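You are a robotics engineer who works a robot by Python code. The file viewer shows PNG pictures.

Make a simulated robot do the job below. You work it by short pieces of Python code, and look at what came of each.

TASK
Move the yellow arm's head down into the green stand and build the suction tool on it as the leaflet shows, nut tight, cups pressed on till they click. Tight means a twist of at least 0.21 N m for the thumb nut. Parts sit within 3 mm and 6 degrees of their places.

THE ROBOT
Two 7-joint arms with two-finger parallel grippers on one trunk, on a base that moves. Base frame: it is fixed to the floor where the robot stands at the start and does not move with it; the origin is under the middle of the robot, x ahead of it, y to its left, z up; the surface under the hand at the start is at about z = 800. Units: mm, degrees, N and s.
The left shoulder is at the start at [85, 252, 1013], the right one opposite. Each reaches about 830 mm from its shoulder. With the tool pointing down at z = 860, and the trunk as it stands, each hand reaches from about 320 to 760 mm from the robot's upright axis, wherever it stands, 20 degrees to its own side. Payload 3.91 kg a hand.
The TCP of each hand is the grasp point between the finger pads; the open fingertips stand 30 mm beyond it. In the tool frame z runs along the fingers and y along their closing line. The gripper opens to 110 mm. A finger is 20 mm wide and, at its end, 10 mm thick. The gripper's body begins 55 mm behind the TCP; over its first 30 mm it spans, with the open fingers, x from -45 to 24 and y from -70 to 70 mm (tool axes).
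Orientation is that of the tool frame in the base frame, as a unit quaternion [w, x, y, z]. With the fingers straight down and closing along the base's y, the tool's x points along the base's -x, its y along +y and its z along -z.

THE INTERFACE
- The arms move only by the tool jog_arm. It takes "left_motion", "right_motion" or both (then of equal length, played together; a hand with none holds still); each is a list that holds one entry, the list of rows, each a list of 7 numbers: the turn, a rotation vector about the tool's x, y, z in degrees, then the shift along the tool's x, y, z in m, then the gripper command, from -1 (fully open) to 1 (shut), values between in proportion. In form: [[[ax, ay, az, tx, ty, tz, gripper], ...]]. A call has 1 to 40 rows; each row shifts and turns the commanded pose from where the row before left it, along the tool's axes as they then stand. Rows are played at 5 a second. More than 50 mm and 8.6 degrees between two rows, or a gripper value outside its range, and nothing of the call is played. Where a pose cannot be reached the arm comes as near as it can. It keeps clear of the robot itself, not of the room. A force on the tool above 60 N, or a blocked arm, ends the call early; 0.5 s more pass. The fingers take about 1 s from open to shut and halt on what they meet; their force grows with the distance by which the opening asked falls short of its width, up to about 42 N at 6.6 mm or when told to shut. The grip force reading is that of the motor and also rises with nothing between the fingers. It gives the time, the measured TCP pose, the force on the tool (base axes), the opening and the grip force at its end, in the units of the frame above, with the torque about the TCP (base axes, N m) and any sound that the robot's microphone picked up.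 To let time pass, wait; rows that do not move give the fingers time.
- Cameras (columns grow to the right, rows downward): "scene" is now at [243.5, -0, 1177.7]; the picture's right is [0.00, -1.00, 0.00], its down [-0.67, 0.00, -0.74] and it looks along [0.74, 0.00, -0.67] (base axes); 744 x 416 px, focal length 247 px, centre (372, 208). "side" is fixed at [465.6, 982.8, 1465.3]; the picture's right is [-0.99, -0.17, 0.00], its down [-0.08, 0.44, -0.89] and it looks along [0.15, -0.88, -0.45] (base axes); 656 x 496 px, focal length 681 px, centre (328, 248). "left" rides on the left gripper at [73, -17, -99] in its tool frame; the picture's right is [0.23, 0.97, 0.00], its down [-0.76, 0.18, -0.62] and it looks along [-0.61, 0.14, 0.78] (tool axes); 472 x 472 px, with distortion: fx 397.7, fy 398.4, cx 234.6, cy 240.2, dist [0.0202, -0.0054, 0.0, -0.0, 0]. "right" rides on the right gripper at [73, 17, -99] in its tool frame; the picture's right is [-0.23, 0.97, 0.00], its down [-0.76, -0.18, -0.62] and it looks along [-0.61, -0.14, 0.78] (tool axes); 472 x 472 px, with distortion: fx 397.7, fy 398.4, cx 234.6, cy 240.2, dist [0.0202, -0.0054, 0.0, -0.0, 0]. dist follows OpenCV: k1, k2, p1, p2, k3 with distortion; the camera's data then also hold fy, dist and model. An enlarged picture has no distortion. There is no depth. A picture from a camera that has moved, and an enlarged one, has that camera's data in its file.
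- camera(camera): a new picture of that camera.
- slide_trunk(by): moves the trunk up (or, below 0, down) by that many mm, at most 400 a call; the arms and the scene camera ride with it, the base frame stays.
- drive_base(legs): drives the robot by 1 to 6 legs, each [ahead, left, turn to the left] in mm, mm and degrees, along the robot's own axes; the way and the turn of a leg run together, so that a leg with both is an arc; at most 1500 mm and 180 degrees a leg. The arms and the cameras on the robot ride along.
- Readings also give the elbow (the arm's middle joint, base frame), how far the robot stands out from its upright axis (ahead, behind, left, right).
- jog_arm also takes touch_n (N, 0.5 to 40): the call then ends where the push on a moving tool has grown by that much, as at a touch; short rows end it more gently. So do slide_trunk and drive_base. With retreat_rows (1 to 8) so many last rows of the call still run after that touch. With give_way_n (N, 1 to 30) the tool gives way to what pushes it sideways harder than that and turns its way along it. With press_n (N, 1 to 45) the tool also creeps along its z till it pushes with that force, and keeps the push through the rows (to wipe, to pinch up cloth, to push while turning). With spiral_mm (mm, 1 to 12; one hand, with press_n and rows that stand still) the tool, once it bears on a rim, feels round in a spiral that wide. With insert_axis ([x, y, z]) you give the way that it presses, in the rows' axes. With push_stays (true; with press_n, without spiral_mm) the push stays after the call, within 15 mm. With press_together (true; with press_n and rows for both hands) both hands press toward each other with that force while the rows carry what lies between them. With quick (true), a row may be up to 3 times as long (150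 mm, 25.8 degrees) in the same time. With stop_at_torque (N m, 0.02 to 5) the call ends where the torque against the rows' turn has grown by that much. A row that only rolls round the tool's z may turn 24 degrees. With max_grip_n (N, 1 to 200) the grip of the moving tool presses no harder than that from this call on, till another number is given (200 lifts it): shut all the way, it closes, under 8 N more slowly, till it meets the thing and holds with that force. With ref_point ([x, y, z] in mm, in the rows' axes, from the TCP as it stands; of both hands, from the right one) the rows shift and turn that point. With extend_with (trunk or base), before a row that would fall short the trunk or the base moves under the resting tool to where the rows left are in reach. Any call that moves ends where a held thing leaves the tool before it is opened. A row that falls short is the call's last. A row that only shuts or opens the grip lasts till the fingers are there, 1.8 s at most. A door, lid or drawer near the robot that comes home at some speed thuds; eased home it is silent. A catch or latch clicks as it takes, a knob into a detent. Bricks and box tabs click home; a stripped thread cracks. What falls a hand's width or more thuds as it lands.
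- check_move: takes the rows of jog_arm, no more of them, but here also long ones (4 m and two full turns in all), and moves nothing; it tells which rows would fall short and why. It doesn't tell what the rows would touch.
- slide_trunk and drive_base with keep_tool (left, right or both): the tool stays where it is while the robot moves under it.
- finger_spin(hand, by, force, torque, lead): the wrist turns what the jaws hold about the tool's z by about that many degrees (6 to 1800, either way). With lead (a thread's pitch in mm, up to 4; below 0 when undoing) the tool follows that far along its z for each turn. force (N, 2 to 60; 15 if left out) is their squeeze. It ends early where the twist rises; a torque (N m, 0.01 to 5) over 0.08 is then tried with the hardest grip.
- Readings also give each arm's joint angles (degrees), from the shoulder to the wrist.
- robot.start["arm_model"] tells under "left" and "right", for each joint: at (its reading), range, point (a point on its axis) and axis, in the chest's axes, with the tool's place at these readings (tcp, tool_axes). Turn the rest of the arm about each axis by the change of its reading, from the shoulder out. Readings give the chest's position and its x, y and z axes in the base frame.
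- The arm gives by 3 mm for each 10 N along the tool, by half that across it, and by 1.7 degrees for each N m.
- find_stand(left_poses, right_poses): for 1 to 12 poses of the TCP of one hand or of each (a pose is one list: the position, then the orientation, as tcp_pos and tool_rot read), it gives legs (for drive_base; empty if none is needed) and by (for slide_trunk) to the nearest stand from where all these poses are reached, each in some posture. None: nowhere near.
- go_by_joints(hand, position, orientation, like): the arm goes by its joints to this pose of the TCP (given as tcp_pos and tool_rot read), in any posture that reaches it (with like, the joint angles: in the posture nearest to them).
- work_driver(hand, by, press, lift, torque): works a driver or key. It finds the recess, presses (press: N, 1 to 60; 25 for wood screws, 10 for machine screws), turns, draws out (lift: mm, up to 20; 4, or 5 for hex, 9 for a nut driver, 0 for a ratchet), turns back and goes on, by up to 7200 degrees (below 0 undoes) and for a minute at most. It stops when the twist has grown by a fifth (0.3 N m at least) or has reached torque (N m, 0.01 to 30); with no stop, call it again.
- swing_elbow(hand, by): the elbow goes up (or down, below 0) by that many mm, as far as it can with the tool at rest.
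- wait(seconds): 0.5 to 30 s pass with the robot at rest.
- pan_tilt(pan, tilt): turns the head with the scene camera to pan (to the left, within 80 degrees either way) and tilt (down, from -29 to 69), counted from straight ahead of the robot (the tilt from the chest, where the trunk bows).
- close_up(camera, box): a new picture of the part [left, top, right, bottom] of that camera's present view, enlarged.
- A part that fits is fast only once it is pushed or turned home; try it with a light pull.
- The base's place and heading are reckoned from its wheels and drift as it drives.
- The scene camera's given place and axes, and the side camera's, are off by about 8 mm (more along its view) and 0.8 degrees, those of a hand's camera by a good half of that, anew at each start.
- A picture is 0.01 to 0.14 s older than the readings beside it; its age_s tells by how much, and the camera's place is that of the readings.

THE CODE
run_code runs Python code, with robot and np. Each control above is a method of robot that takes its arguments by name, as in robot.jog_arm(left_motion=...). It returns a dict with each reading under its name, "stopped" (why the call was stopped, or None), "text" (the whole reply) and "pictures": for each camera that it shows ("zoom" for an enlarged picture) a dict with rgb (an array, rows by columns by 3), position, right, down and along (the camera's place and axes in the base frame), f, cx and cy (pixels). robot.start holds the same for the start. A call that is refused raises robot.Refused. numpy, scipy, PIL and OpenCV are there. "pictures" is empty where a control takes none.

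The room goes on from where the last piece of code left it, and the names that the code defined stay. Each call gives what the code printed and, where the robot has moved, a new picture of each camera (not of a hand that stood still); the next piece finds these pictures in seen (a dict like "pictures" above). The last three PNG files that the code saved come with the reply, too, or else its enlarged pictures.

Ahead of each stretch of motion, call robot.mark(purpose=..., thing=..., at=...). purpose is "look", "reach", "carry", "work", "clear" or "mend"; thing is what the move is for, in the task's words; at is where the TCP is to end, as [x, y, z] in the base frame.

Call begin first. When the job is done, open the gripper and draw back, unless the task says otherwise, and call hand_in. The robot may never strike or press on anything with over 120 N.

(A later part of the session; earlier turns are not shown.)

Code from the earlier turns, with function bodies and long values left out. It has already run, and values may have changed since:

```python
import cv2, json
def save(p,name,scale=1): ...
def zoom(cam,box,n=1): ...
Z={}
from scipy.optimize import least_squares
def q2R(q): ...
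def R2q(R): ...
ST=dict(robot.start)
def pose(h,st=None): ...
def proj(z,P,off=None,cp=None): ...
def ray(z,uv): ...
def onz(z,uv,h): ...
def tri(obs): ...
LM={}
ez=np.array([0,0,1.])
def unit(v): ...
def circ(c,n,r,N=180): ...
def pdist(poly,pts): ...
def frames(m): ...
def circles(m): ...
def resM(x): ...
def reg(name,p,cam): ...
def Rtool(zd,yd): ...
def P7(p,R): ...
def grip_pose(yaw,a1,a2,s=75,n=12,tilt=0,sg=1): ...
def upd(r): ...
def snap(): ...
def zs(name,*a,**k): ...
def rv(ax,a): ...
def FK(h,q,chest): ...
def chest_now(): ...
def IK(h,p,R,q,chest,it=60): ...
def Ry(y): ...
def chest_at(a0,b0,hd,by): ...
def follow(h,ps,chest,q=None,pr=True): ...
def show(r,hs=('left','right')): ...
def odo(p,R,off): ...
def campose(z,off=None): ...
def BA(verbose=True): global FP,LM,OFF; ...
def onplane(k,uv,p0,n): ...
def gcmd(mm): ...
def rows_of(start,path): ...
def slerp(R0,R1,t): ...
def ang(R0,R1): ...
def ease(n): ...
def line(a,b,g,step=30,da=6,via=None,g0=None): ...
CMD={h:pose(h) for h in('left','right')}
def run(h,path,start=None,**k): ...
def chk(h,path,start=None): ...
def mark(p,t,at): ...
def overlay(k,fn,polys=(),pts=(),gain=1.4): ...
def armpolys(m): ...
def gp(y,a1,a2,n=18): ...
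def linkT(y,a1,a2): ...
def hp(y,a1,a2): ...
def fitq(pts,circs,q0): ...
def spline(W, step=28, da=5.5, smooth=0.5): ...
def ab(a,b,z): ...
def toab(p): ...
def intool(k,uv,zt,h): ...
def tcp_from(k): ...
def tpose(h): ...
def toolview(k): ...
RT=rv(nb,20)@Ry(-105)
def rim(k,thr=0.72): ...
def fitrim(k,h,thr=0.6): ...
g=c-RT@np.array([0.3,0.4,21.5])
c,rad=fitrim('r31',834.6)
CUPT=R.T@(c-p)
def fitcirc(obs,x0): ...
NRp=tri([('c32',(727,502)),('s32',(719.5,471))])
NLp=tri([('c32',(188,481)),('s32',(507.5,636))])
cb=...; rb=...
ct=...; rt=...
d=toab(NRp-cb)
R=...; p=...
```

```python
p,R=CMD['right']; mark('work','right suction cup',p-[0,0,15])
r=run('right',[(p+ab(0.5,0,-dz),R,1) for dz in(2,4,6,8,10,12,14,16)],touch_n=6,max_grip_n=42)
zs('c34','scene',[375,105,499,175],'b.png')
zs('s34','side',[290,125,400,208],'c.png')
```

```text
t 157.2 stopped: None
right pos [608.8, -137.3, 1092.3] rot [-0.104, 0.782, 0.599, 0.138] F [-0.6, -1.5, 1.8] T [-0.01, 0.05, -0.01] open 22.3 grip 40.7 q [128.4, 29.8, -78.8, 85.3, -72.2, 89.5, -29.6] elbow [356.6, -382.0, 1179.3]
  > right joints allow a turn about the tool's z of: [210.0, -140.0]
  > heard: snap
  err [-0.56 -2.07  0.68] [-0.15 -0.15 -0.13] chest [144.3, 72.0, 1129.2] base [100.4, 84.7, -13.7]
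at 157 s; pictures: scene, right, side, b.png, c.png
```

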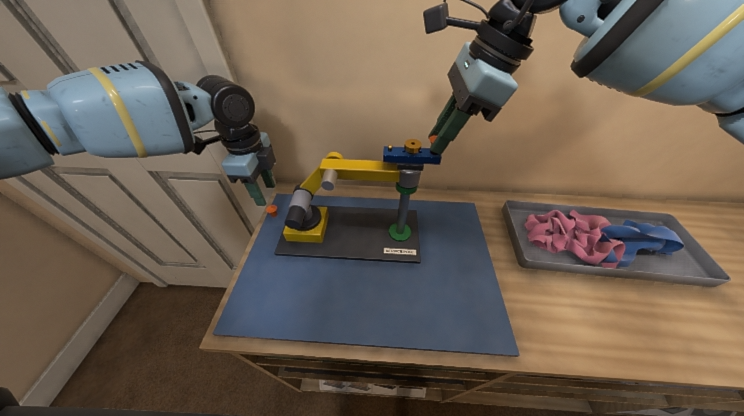

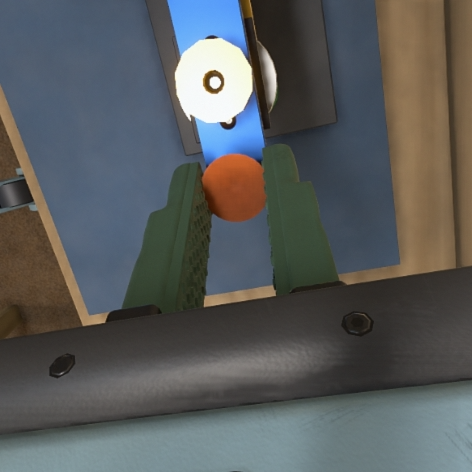

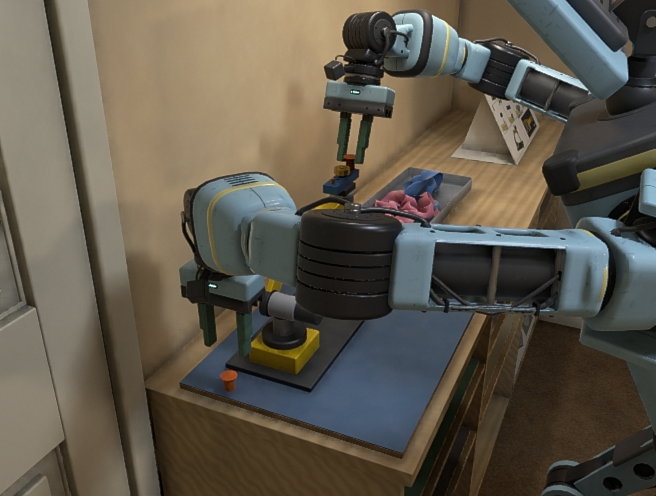

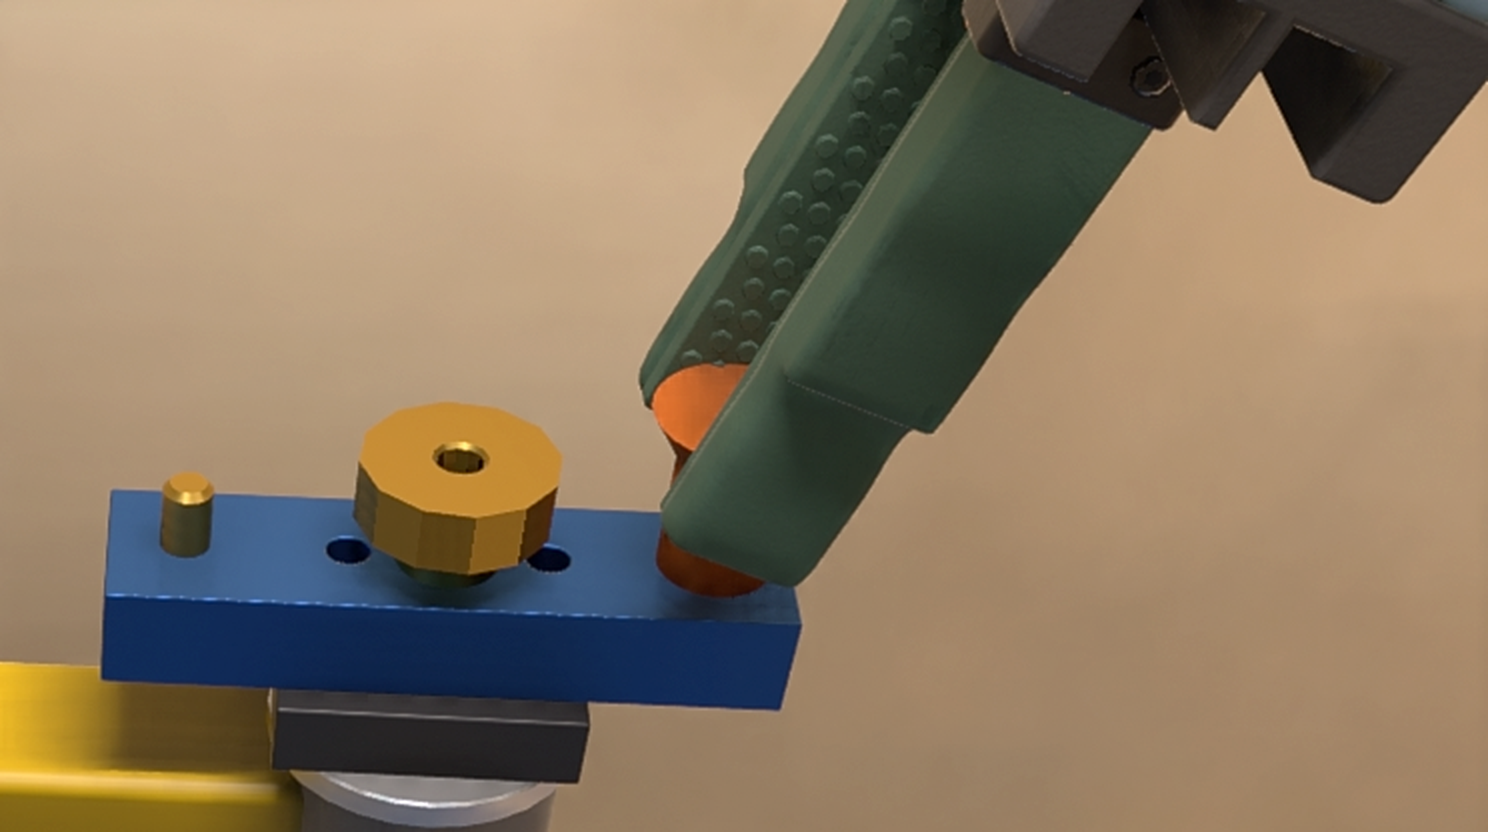

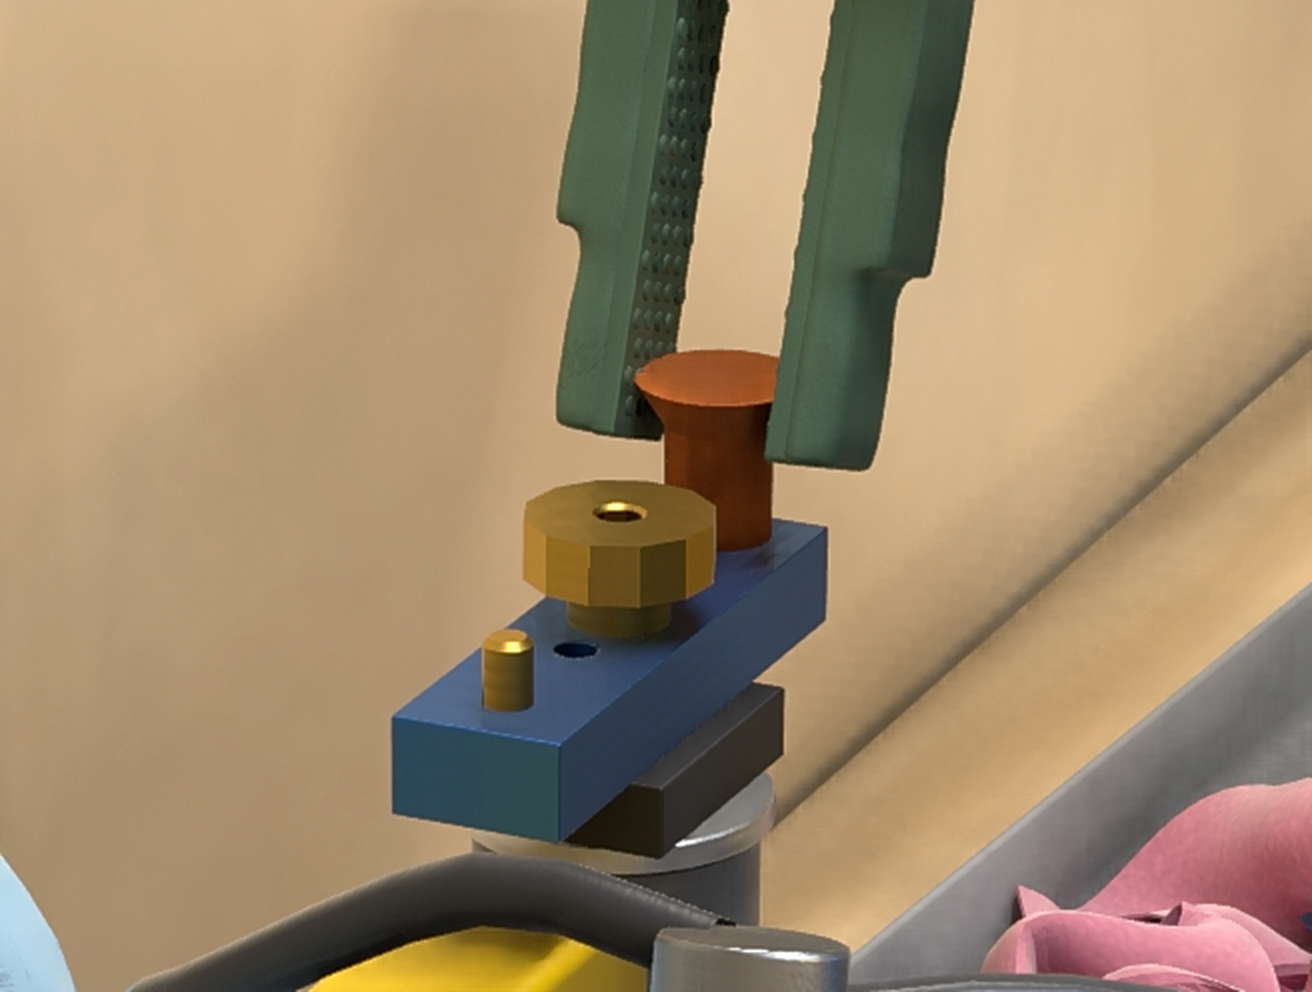

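```python
p,R=CMD['right']
r=run('right',[(p-[0,0,2.2],R,1)]*3)
zs('s35','side',[290,125,400,208],'a.png')
r=run('right',[(p+[0,0,0],R,1)]+[(p+[0,0,1.8],R,1)]*3)
zs('s36','side',[290,125,400,208],'b.png')
```

```text
t 157.8 stopped: None
right pos [608.6, -137.4, 1092.1] rot [-0.105, 0.782, 0.599, 0.139] F [0.7, -0.4, 6.1] T [0.02, 0.15, -0.01] open 22.3 grip 40.5 q [128.3, 29.9, -78.8, 85.4, -72.3, 89.4, -29.6] elbow [359.5, -383.2, 1176.2]
  > left_mean force: [0.29, -0.31, 0.1]
  > right_mean force: [1.31, -0.52, 6.35]
  > right joints allow a turn about the tool's z of: [210.0, -140.0]
  err [-0.76 -2.17  2.68] [ 0.01 -0.18 -0.13] chest [144.2, 72.1, 1129.3] base [100.5, 84.7, -13.7]
t 158.7 stopped: None
right pos [608.7, -137.2, 1092.2] rot [-0.104, 0.781, 0.6, 0.138] F [-0.3, -1.8, -1.6] T [-0.02, 0.07, 0.03] open 22.3 grip 40.7 q [128.4, 29.7, -78.8, 85.4, -72.3, 89.5, -29.5] elbow [357.9, -381.3, 1179.7]
  > left_mean force: [-0.02, 0.06, -0.05]
  > right_mean force: [-0.44, -2.15, -1.7]
  > right joints allow a turn about the tool's z of: [210.0, -140.0]
  err [-0.66 -1.97 -1.22] [-0.15 -0.18  0.03] chest [144.5, 71.5, 1129.2] base [100.4, 84.7, -13.7]
at 159 s; pictures: scene, side, a.png, b.png
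```

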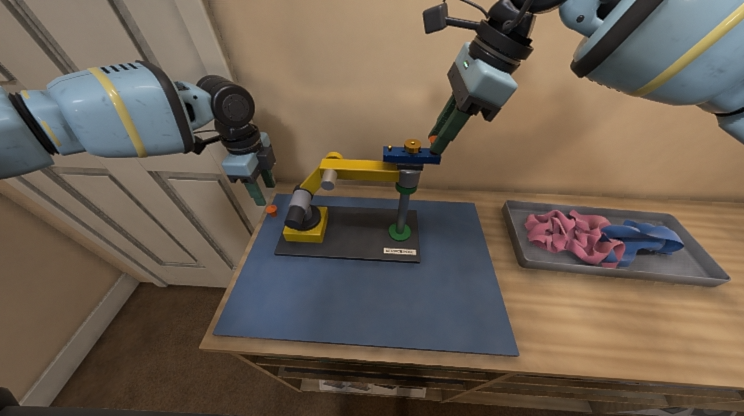

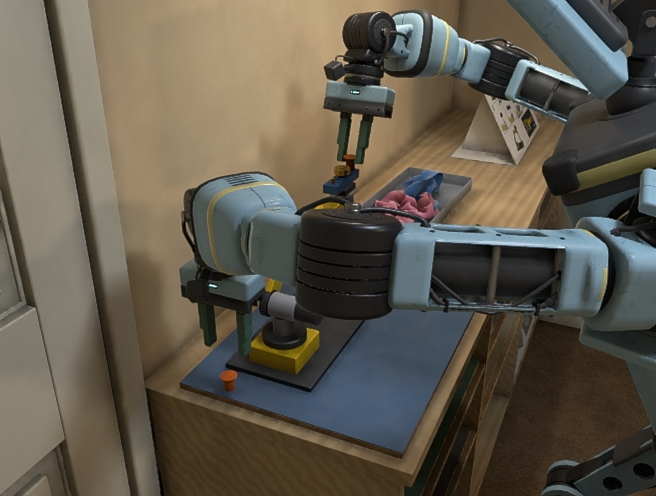

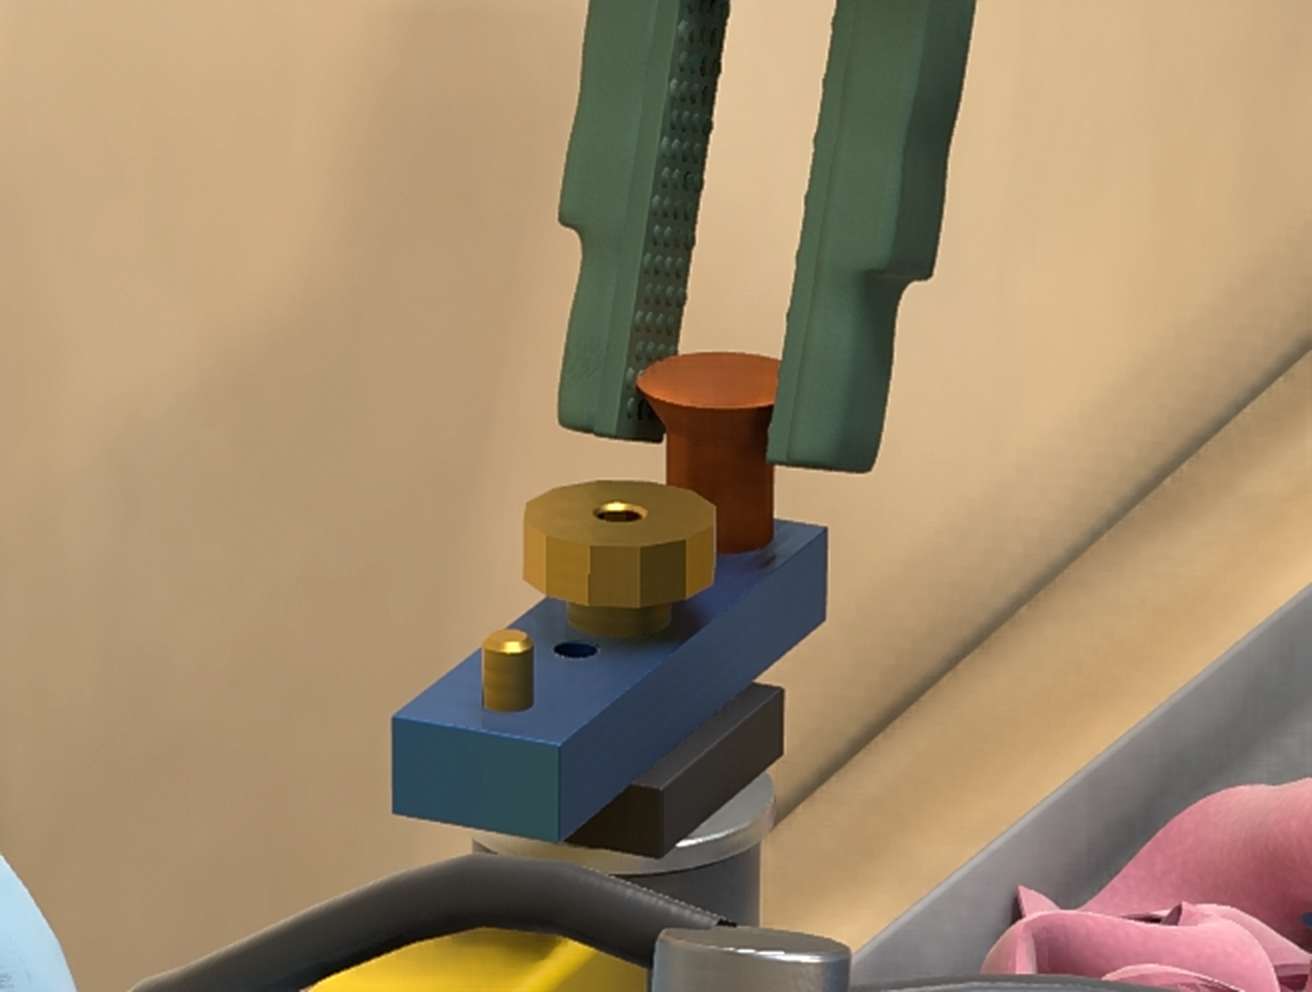

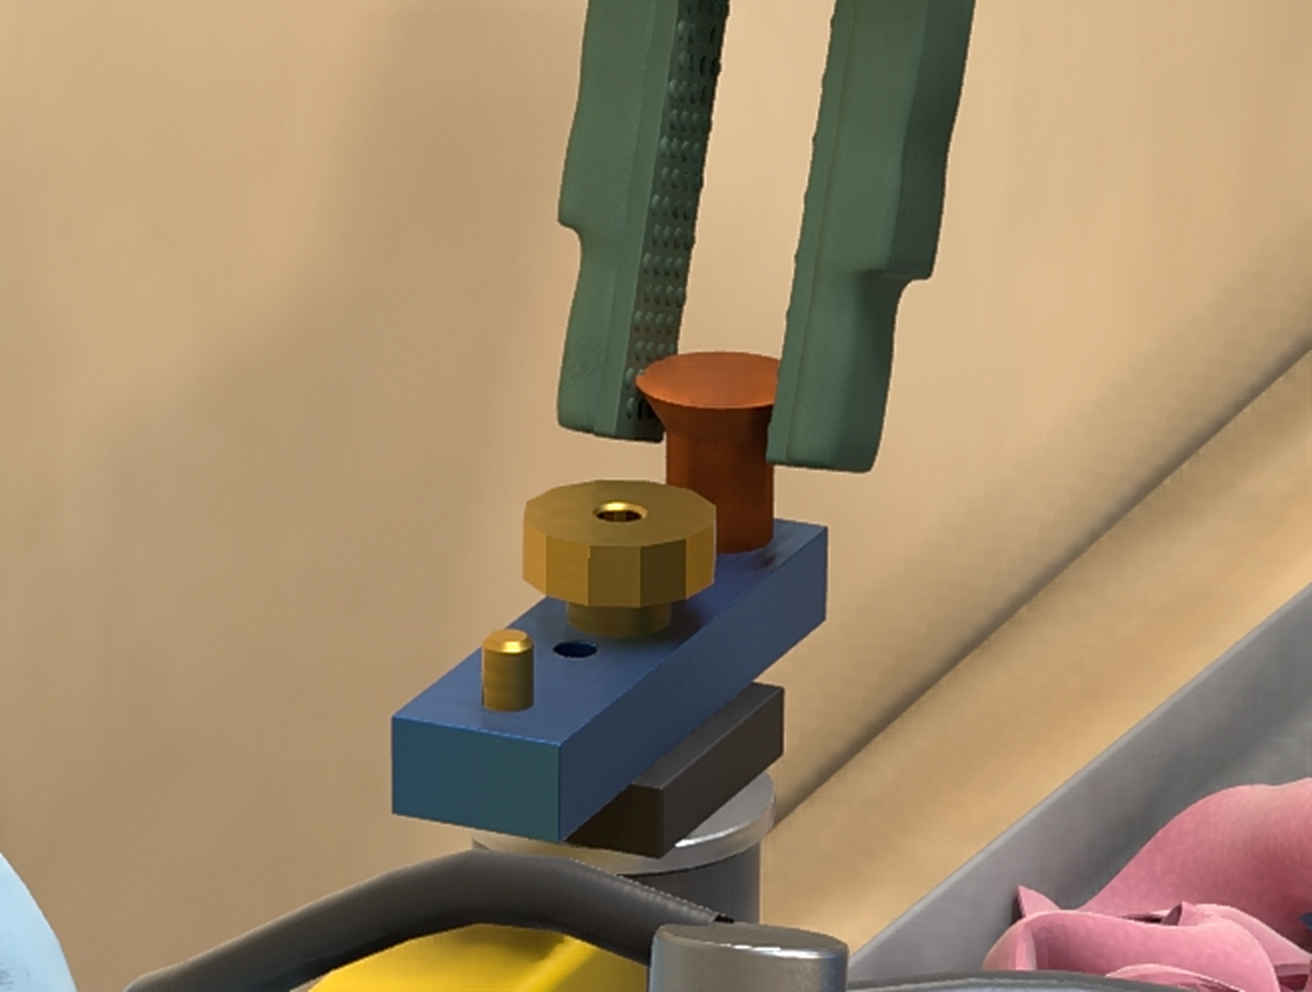

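```python
p,R=CMD['right']; t=ab(545,-115,1160); go=gcmd(46)
mark('clear','right suction cup',t)
r=run('right',[(p,R,go)])
r=run('right',spline([(p,R,go),(p-42*R[:,2],R,go),(t,R,gcmd(70))],step=24,smooth=0.7))
zs('l37','left',[190,65,300,175],'a.png',gain=1.3)
c,rad=fitrim('l37',834.4,.75); p,R=tpose('left'); print(c,rad,R.T@(c-p))
tv=toolview('l9'); print(np.array([onz(tv,uv,30.6) for uv in[(241,195),(746,302),(678,465)]]))
d=c-(p+R@np.array([0,0,21.5])); p,R=CMD['left']
mark('reach','left suction cup',p+d)
r=run('left',line((p,R),(p+d,R),gcmd(37),step=10))
zs('l38','left',[140,90,340,290],'a.png',gain=1.6)
c,rad=fitrim('l38',834.4,.75); p,R=tpose('left'); print(c,rad,R.T@(c-p))
zs('s38','side',[175,325,285,408],'b.png',gain=1.6)
```

```text
t 159.3 stopped: None
right pos [608.7, -136.7, 1092.7] rot [-0.107, 0.78, 0.6, 0.139] F [0.4, 0.3, 0.0] T [-0.02, 0.0, -0.02] open 46.0 grip 0.1 q [128.3, 29.8, -78.6, 85.3, -72.2, 89.4, -29.6] elbow [357.9, -381.3, 1179.7]
  > left_mean force: [0.15, -0.07, -0.36]
  > right_mean force: [-0.46, -1.3, -0.77]
  > right joints allow a turn about the tool's z of: [210.0, -140.0]
  err [-0.66 -1.47 -0.72] [ 0.2  -0.08  0.13] chest [144.4, 72.0, 1129.3] base [100.5, 84.8, -13.7]
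t 161.6 stopped: None
right pos [496.6, -255.8, 1158.5] rot [-0.107, 0.78, 0.6, 0.139] F [-1.1, 0.1, -0.2] T [0.03, -0.01, -0.01] open 70.4 grip 0.0 q [133.4, 52.8, -72.1, 100.4, -62.3, 100.3, -31.8] elbow [249.8, -467.4, 1188.7]
  > right joints allow a turn about the tool's z of: [210.0, -140.0]
  err [-0.5  -4.53 -1.5 ] [ 0.2  -0.08  0.13] chest [145.5, 73.4, 1129.5] base [100.4, 84.7, -13.7]
[743.03 201.34 834.4 ] 12.188202126618505 [ 3.17  0.74 78.26]
[[ 10.15 -24.01  30.6 ]
 [  9.95  24.92  30.6 ]
 [ -9.86  24.59  30.6 ]]
t 163.1 stopped: None
left pos [742.1, 201.3, 856.6] rot [-0.002, 0.796, 0.606, -0.003] F [-1.1, 0.2, 0.9] T [-0.05, -0.02, 0.01] open 36.4 grip 0.2 q [122.4, 36.4, -110.6, 76.6, 98.2, -73.5, -53.4] elbow [537.3, 417.0, 1132.6]
  > left joints allow a turn about the tool's z of: [120.0, -230.0]
  err [-0.93 -2.41 -1.63] [-0.03  0.41 -0.44] chest [145.5, 73.3, 1129.5] base [100.5, 84.7, -13.7]
[742.87 201.61 834.4 ] 12.108165139027047 [ 0.3   0.23 22.46]
at 163 s; pictures: scene, right, left, side, a.png, b.png
```

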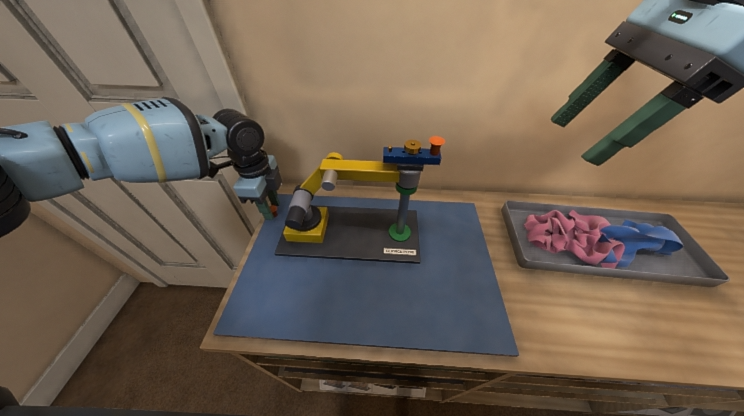

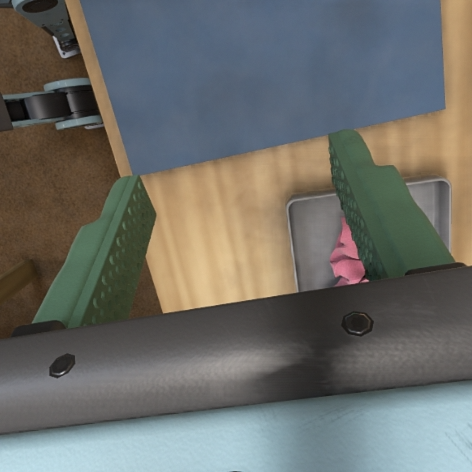

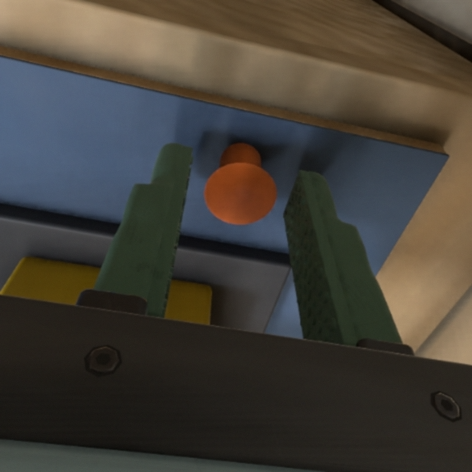

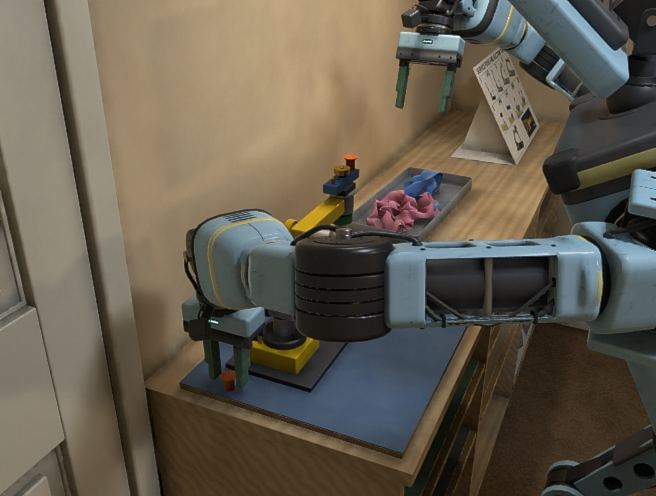

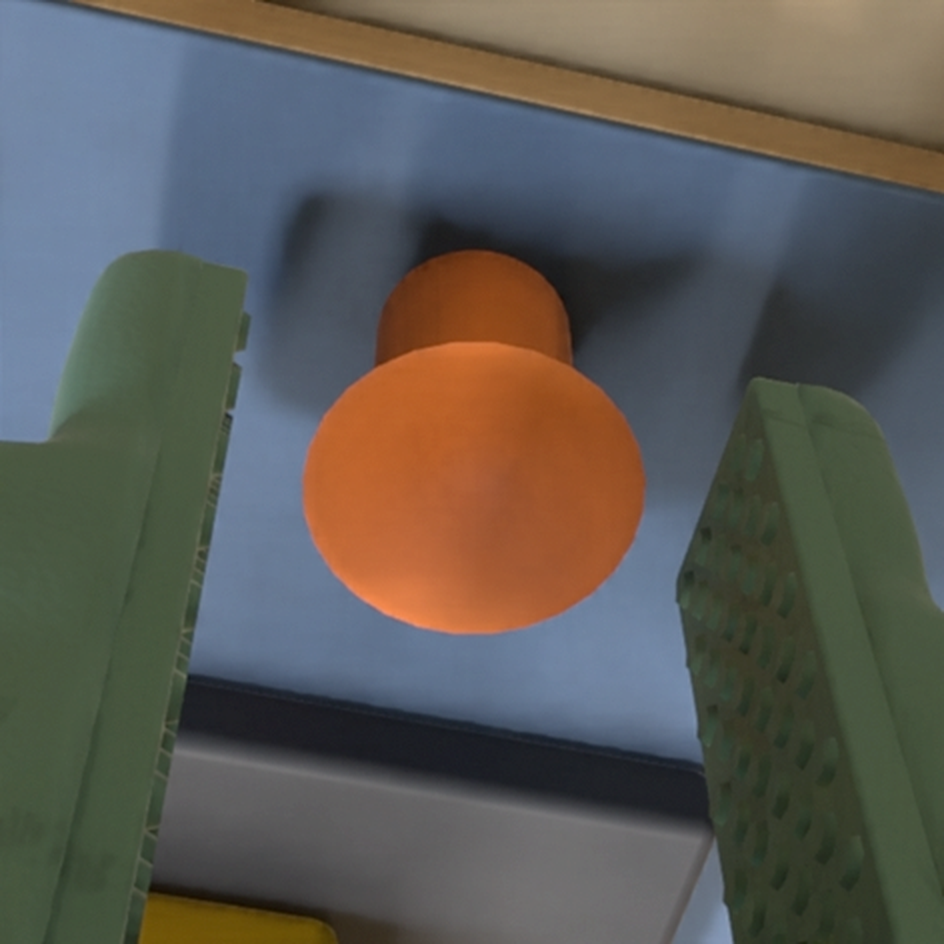

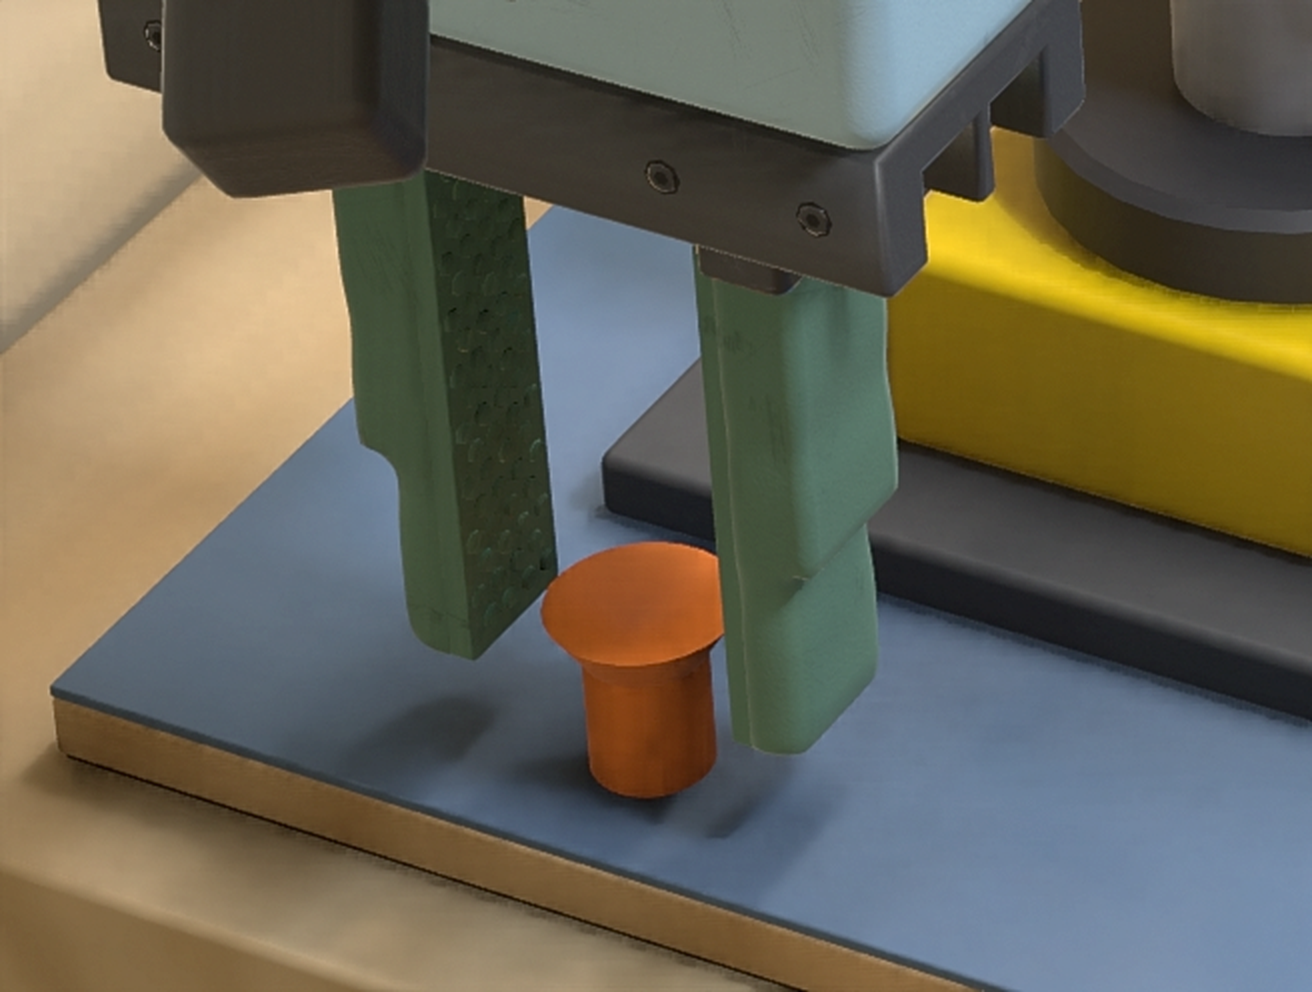

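```python
r=run('left',[(*CMD['left'],1)],max_grip_n=35)
zs('l39','left',[140,90,340,290],'a.png',gain=1.6)
c,rad=fitrim('l39',834.4,.75); p,R=tpose('left'); CUPT=R.T@(c-p); print(c,rad,CUPT)
if 20<ST['left_opening']<26 and abs(rad-12.1)<.4:
    p,R=CMD['left']; pa=toab(p); t=NLp+ab(0,1.3,46.5+13+1.5)
    mark('carry','left suction cup',NLp+[0,0,36.5])
    path=spline([(p,R,1),(ab(pa[0],pa[1],990),R,1),(ab(642,245,1122),R,1),(t+ab(0,30,4),R,1),(t,R,1)],step=28,smooth=1.0)
    r=run('left',path)
    zs('l40','left',[120,50,360,290],'a.png',gain=1.3)
    zs('c40','scene',[340,105,464,175],'b.png')
    zs('s40','side',[290,125,400,208],'c.png')
```

```text
t 164.0 stopped: None
left pos [742.0, 201.4, 856.6] rot [-0.002, 0.796, 0.606, -0.003] F [0.0, 0.5, -0.8] T [-0.03, 0.01, -0.04] open 22.6 grip 32.8 q [122.4, 36.4, -110.6, 76.7, 98.2, -73.5, -53.4] elbow [537.3, 417.0, 1132.6]
  > left_mean force: [0.24, -0.17, 0.15]
  > right_mean force: [0.05, -0.22, 0.06]
  > left joints allow a turn about the tool's z of: [120.0, -230.0]
  err [-1.03 -2.31 -1.63] [-0.03  0.41 -0.44] chest [145.4, 73.3, 1129.5] base [100.4, 84.7, -13.7]
[742.91 201.51 834.4 ] 12.11581381360913 [ 0.14  0.43 22.45]
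t 167.8 stopped: None
left pos [630.7, -58.4, 1118.0] rot [-0.002, 0.795, 0.607, -0.004] F [0.5, -0.2, -0.6] T [-0.02, 0.03, 0.01] open 22.3 grip 32.3 q [144.1, 1.5, -98.9, 60.2, 116.8, -96.2, -33.6] elbow [510.5, 223.4, 1262.7]
  > left joints allow a turn about the tool's z of: [140.0, -220.0]
  err [ 0.88 -1.2  -0.76] [-0.1   0.5  -0.27] chest [145.4, 73.1, 1129.3] base [100.5, 84.7, -13.7]
at 168 s; pictures: scene, left, side, a.png, b.png, c.png
```

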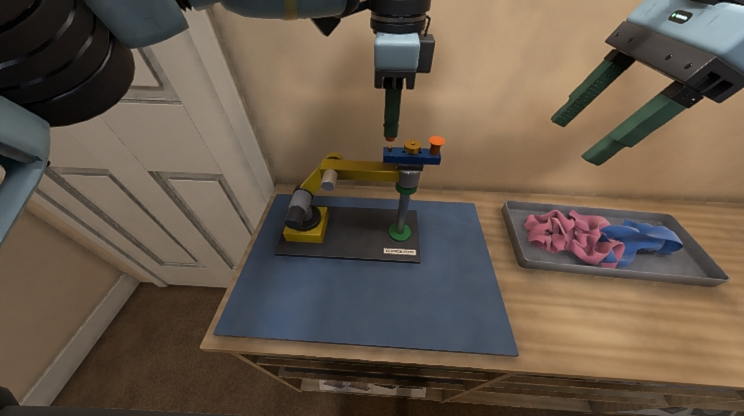

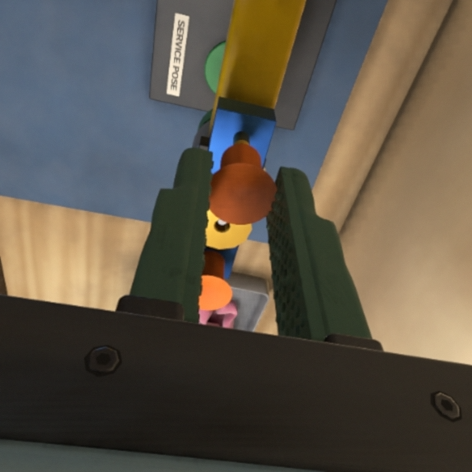

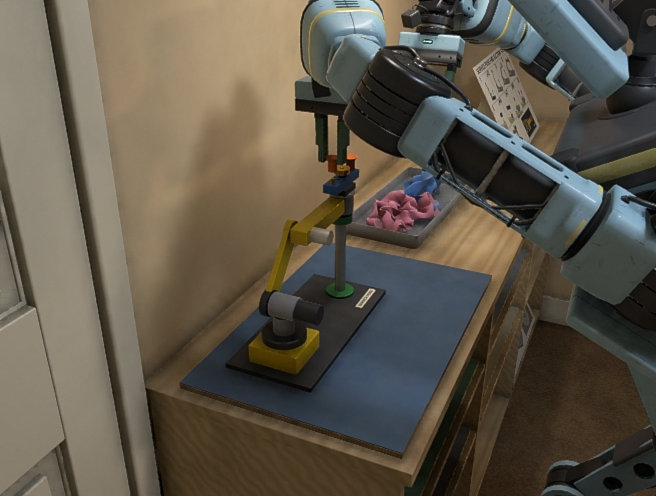

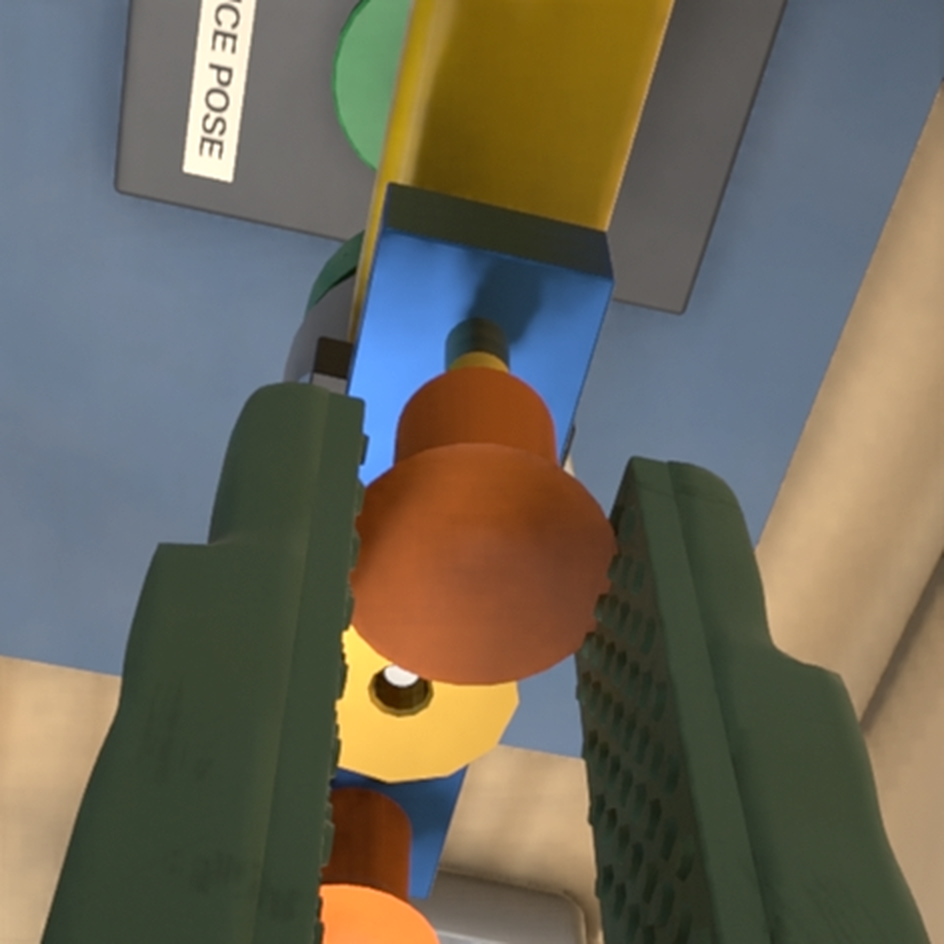

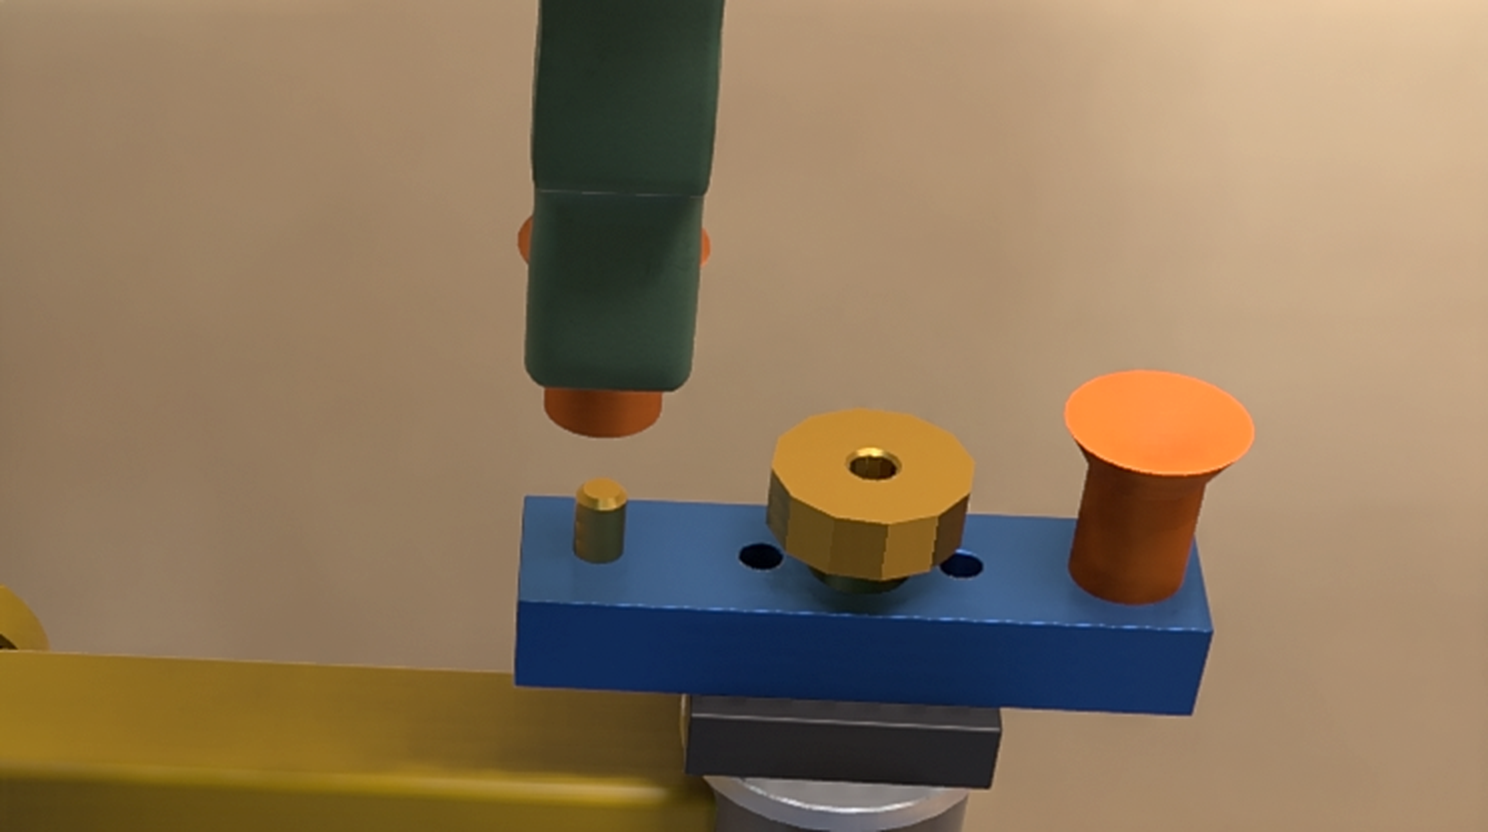

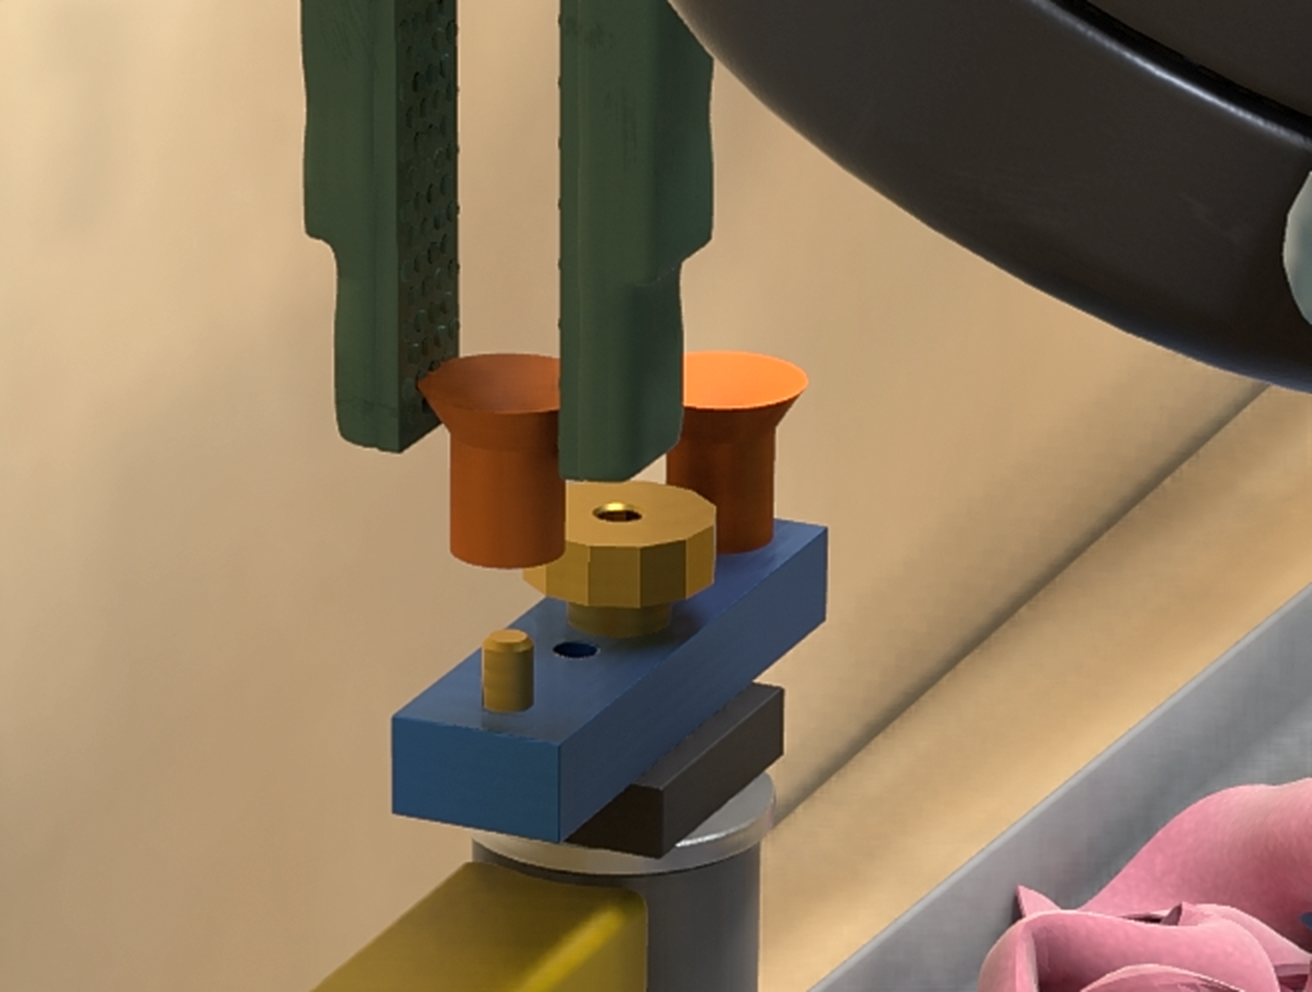

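```python
NLp=tri([('c40',(602,487)),('s40',(507.5,636))])
cb,rb=fitcirc([('c40',[(544,403),(560,426),(604,437),(645,429),(662,407)]),('s40',[(450.5,549),(508,568),(565,550),(470,563),(545,564)])],np.r_[NLp+[0,0,13],8]); d=toab(NLp-cb); print(d,rb)
if np.abs(d[:2]).max()<1.5:
    p,R=CMD['left']; D=-d[2]+10+2.2; mark('work','left suction cup',p-[0,0,D-2])
    r=run('left',[(p+ab(d[0],d[1],-dz),R,1) for dz in [3.5,7,10.5]+list(np.linspace(13,D,7))],touch_n=10,max_grip_n=42)
    zs('c41','scene',[340,105,464,175],'b.png')
    zs('s41','side',[290,125,400,208],'c.png')
```

```text
res [ 0.1  -0.22 -0.95 -0.31  0.33 -0.32  0.27  0.22  0.29  0.86]
[  0.23  -0.65 -13.18] 7.936463383361088
t 170.1 stopped: None
left pos [630.5, -60.4, 1095.4] rot [-0.003, 0.795, 0.607, -0.004] F [0.6, 0.4, 5.9] T [0.04, 0.07, -0.01] open 22.2 grip 41.6 q [142.0, 2.3, -99.2, 62.8, 115.3, -94.0, -32.3] elbow [515.1, 226.5, 1250.6]
  > left joints allow a turn about the tool's z of: [140.0, -220.0]
  > heard: snap
  err [ 0.63 -2.51  2.03] [-0.01  0.57 -0.27] chest [145.5, 73.3, 1129.3] base [100.5, 84.7, -13.7]
at 170 s; pictures: scene, left, side, b.png, c.png
```

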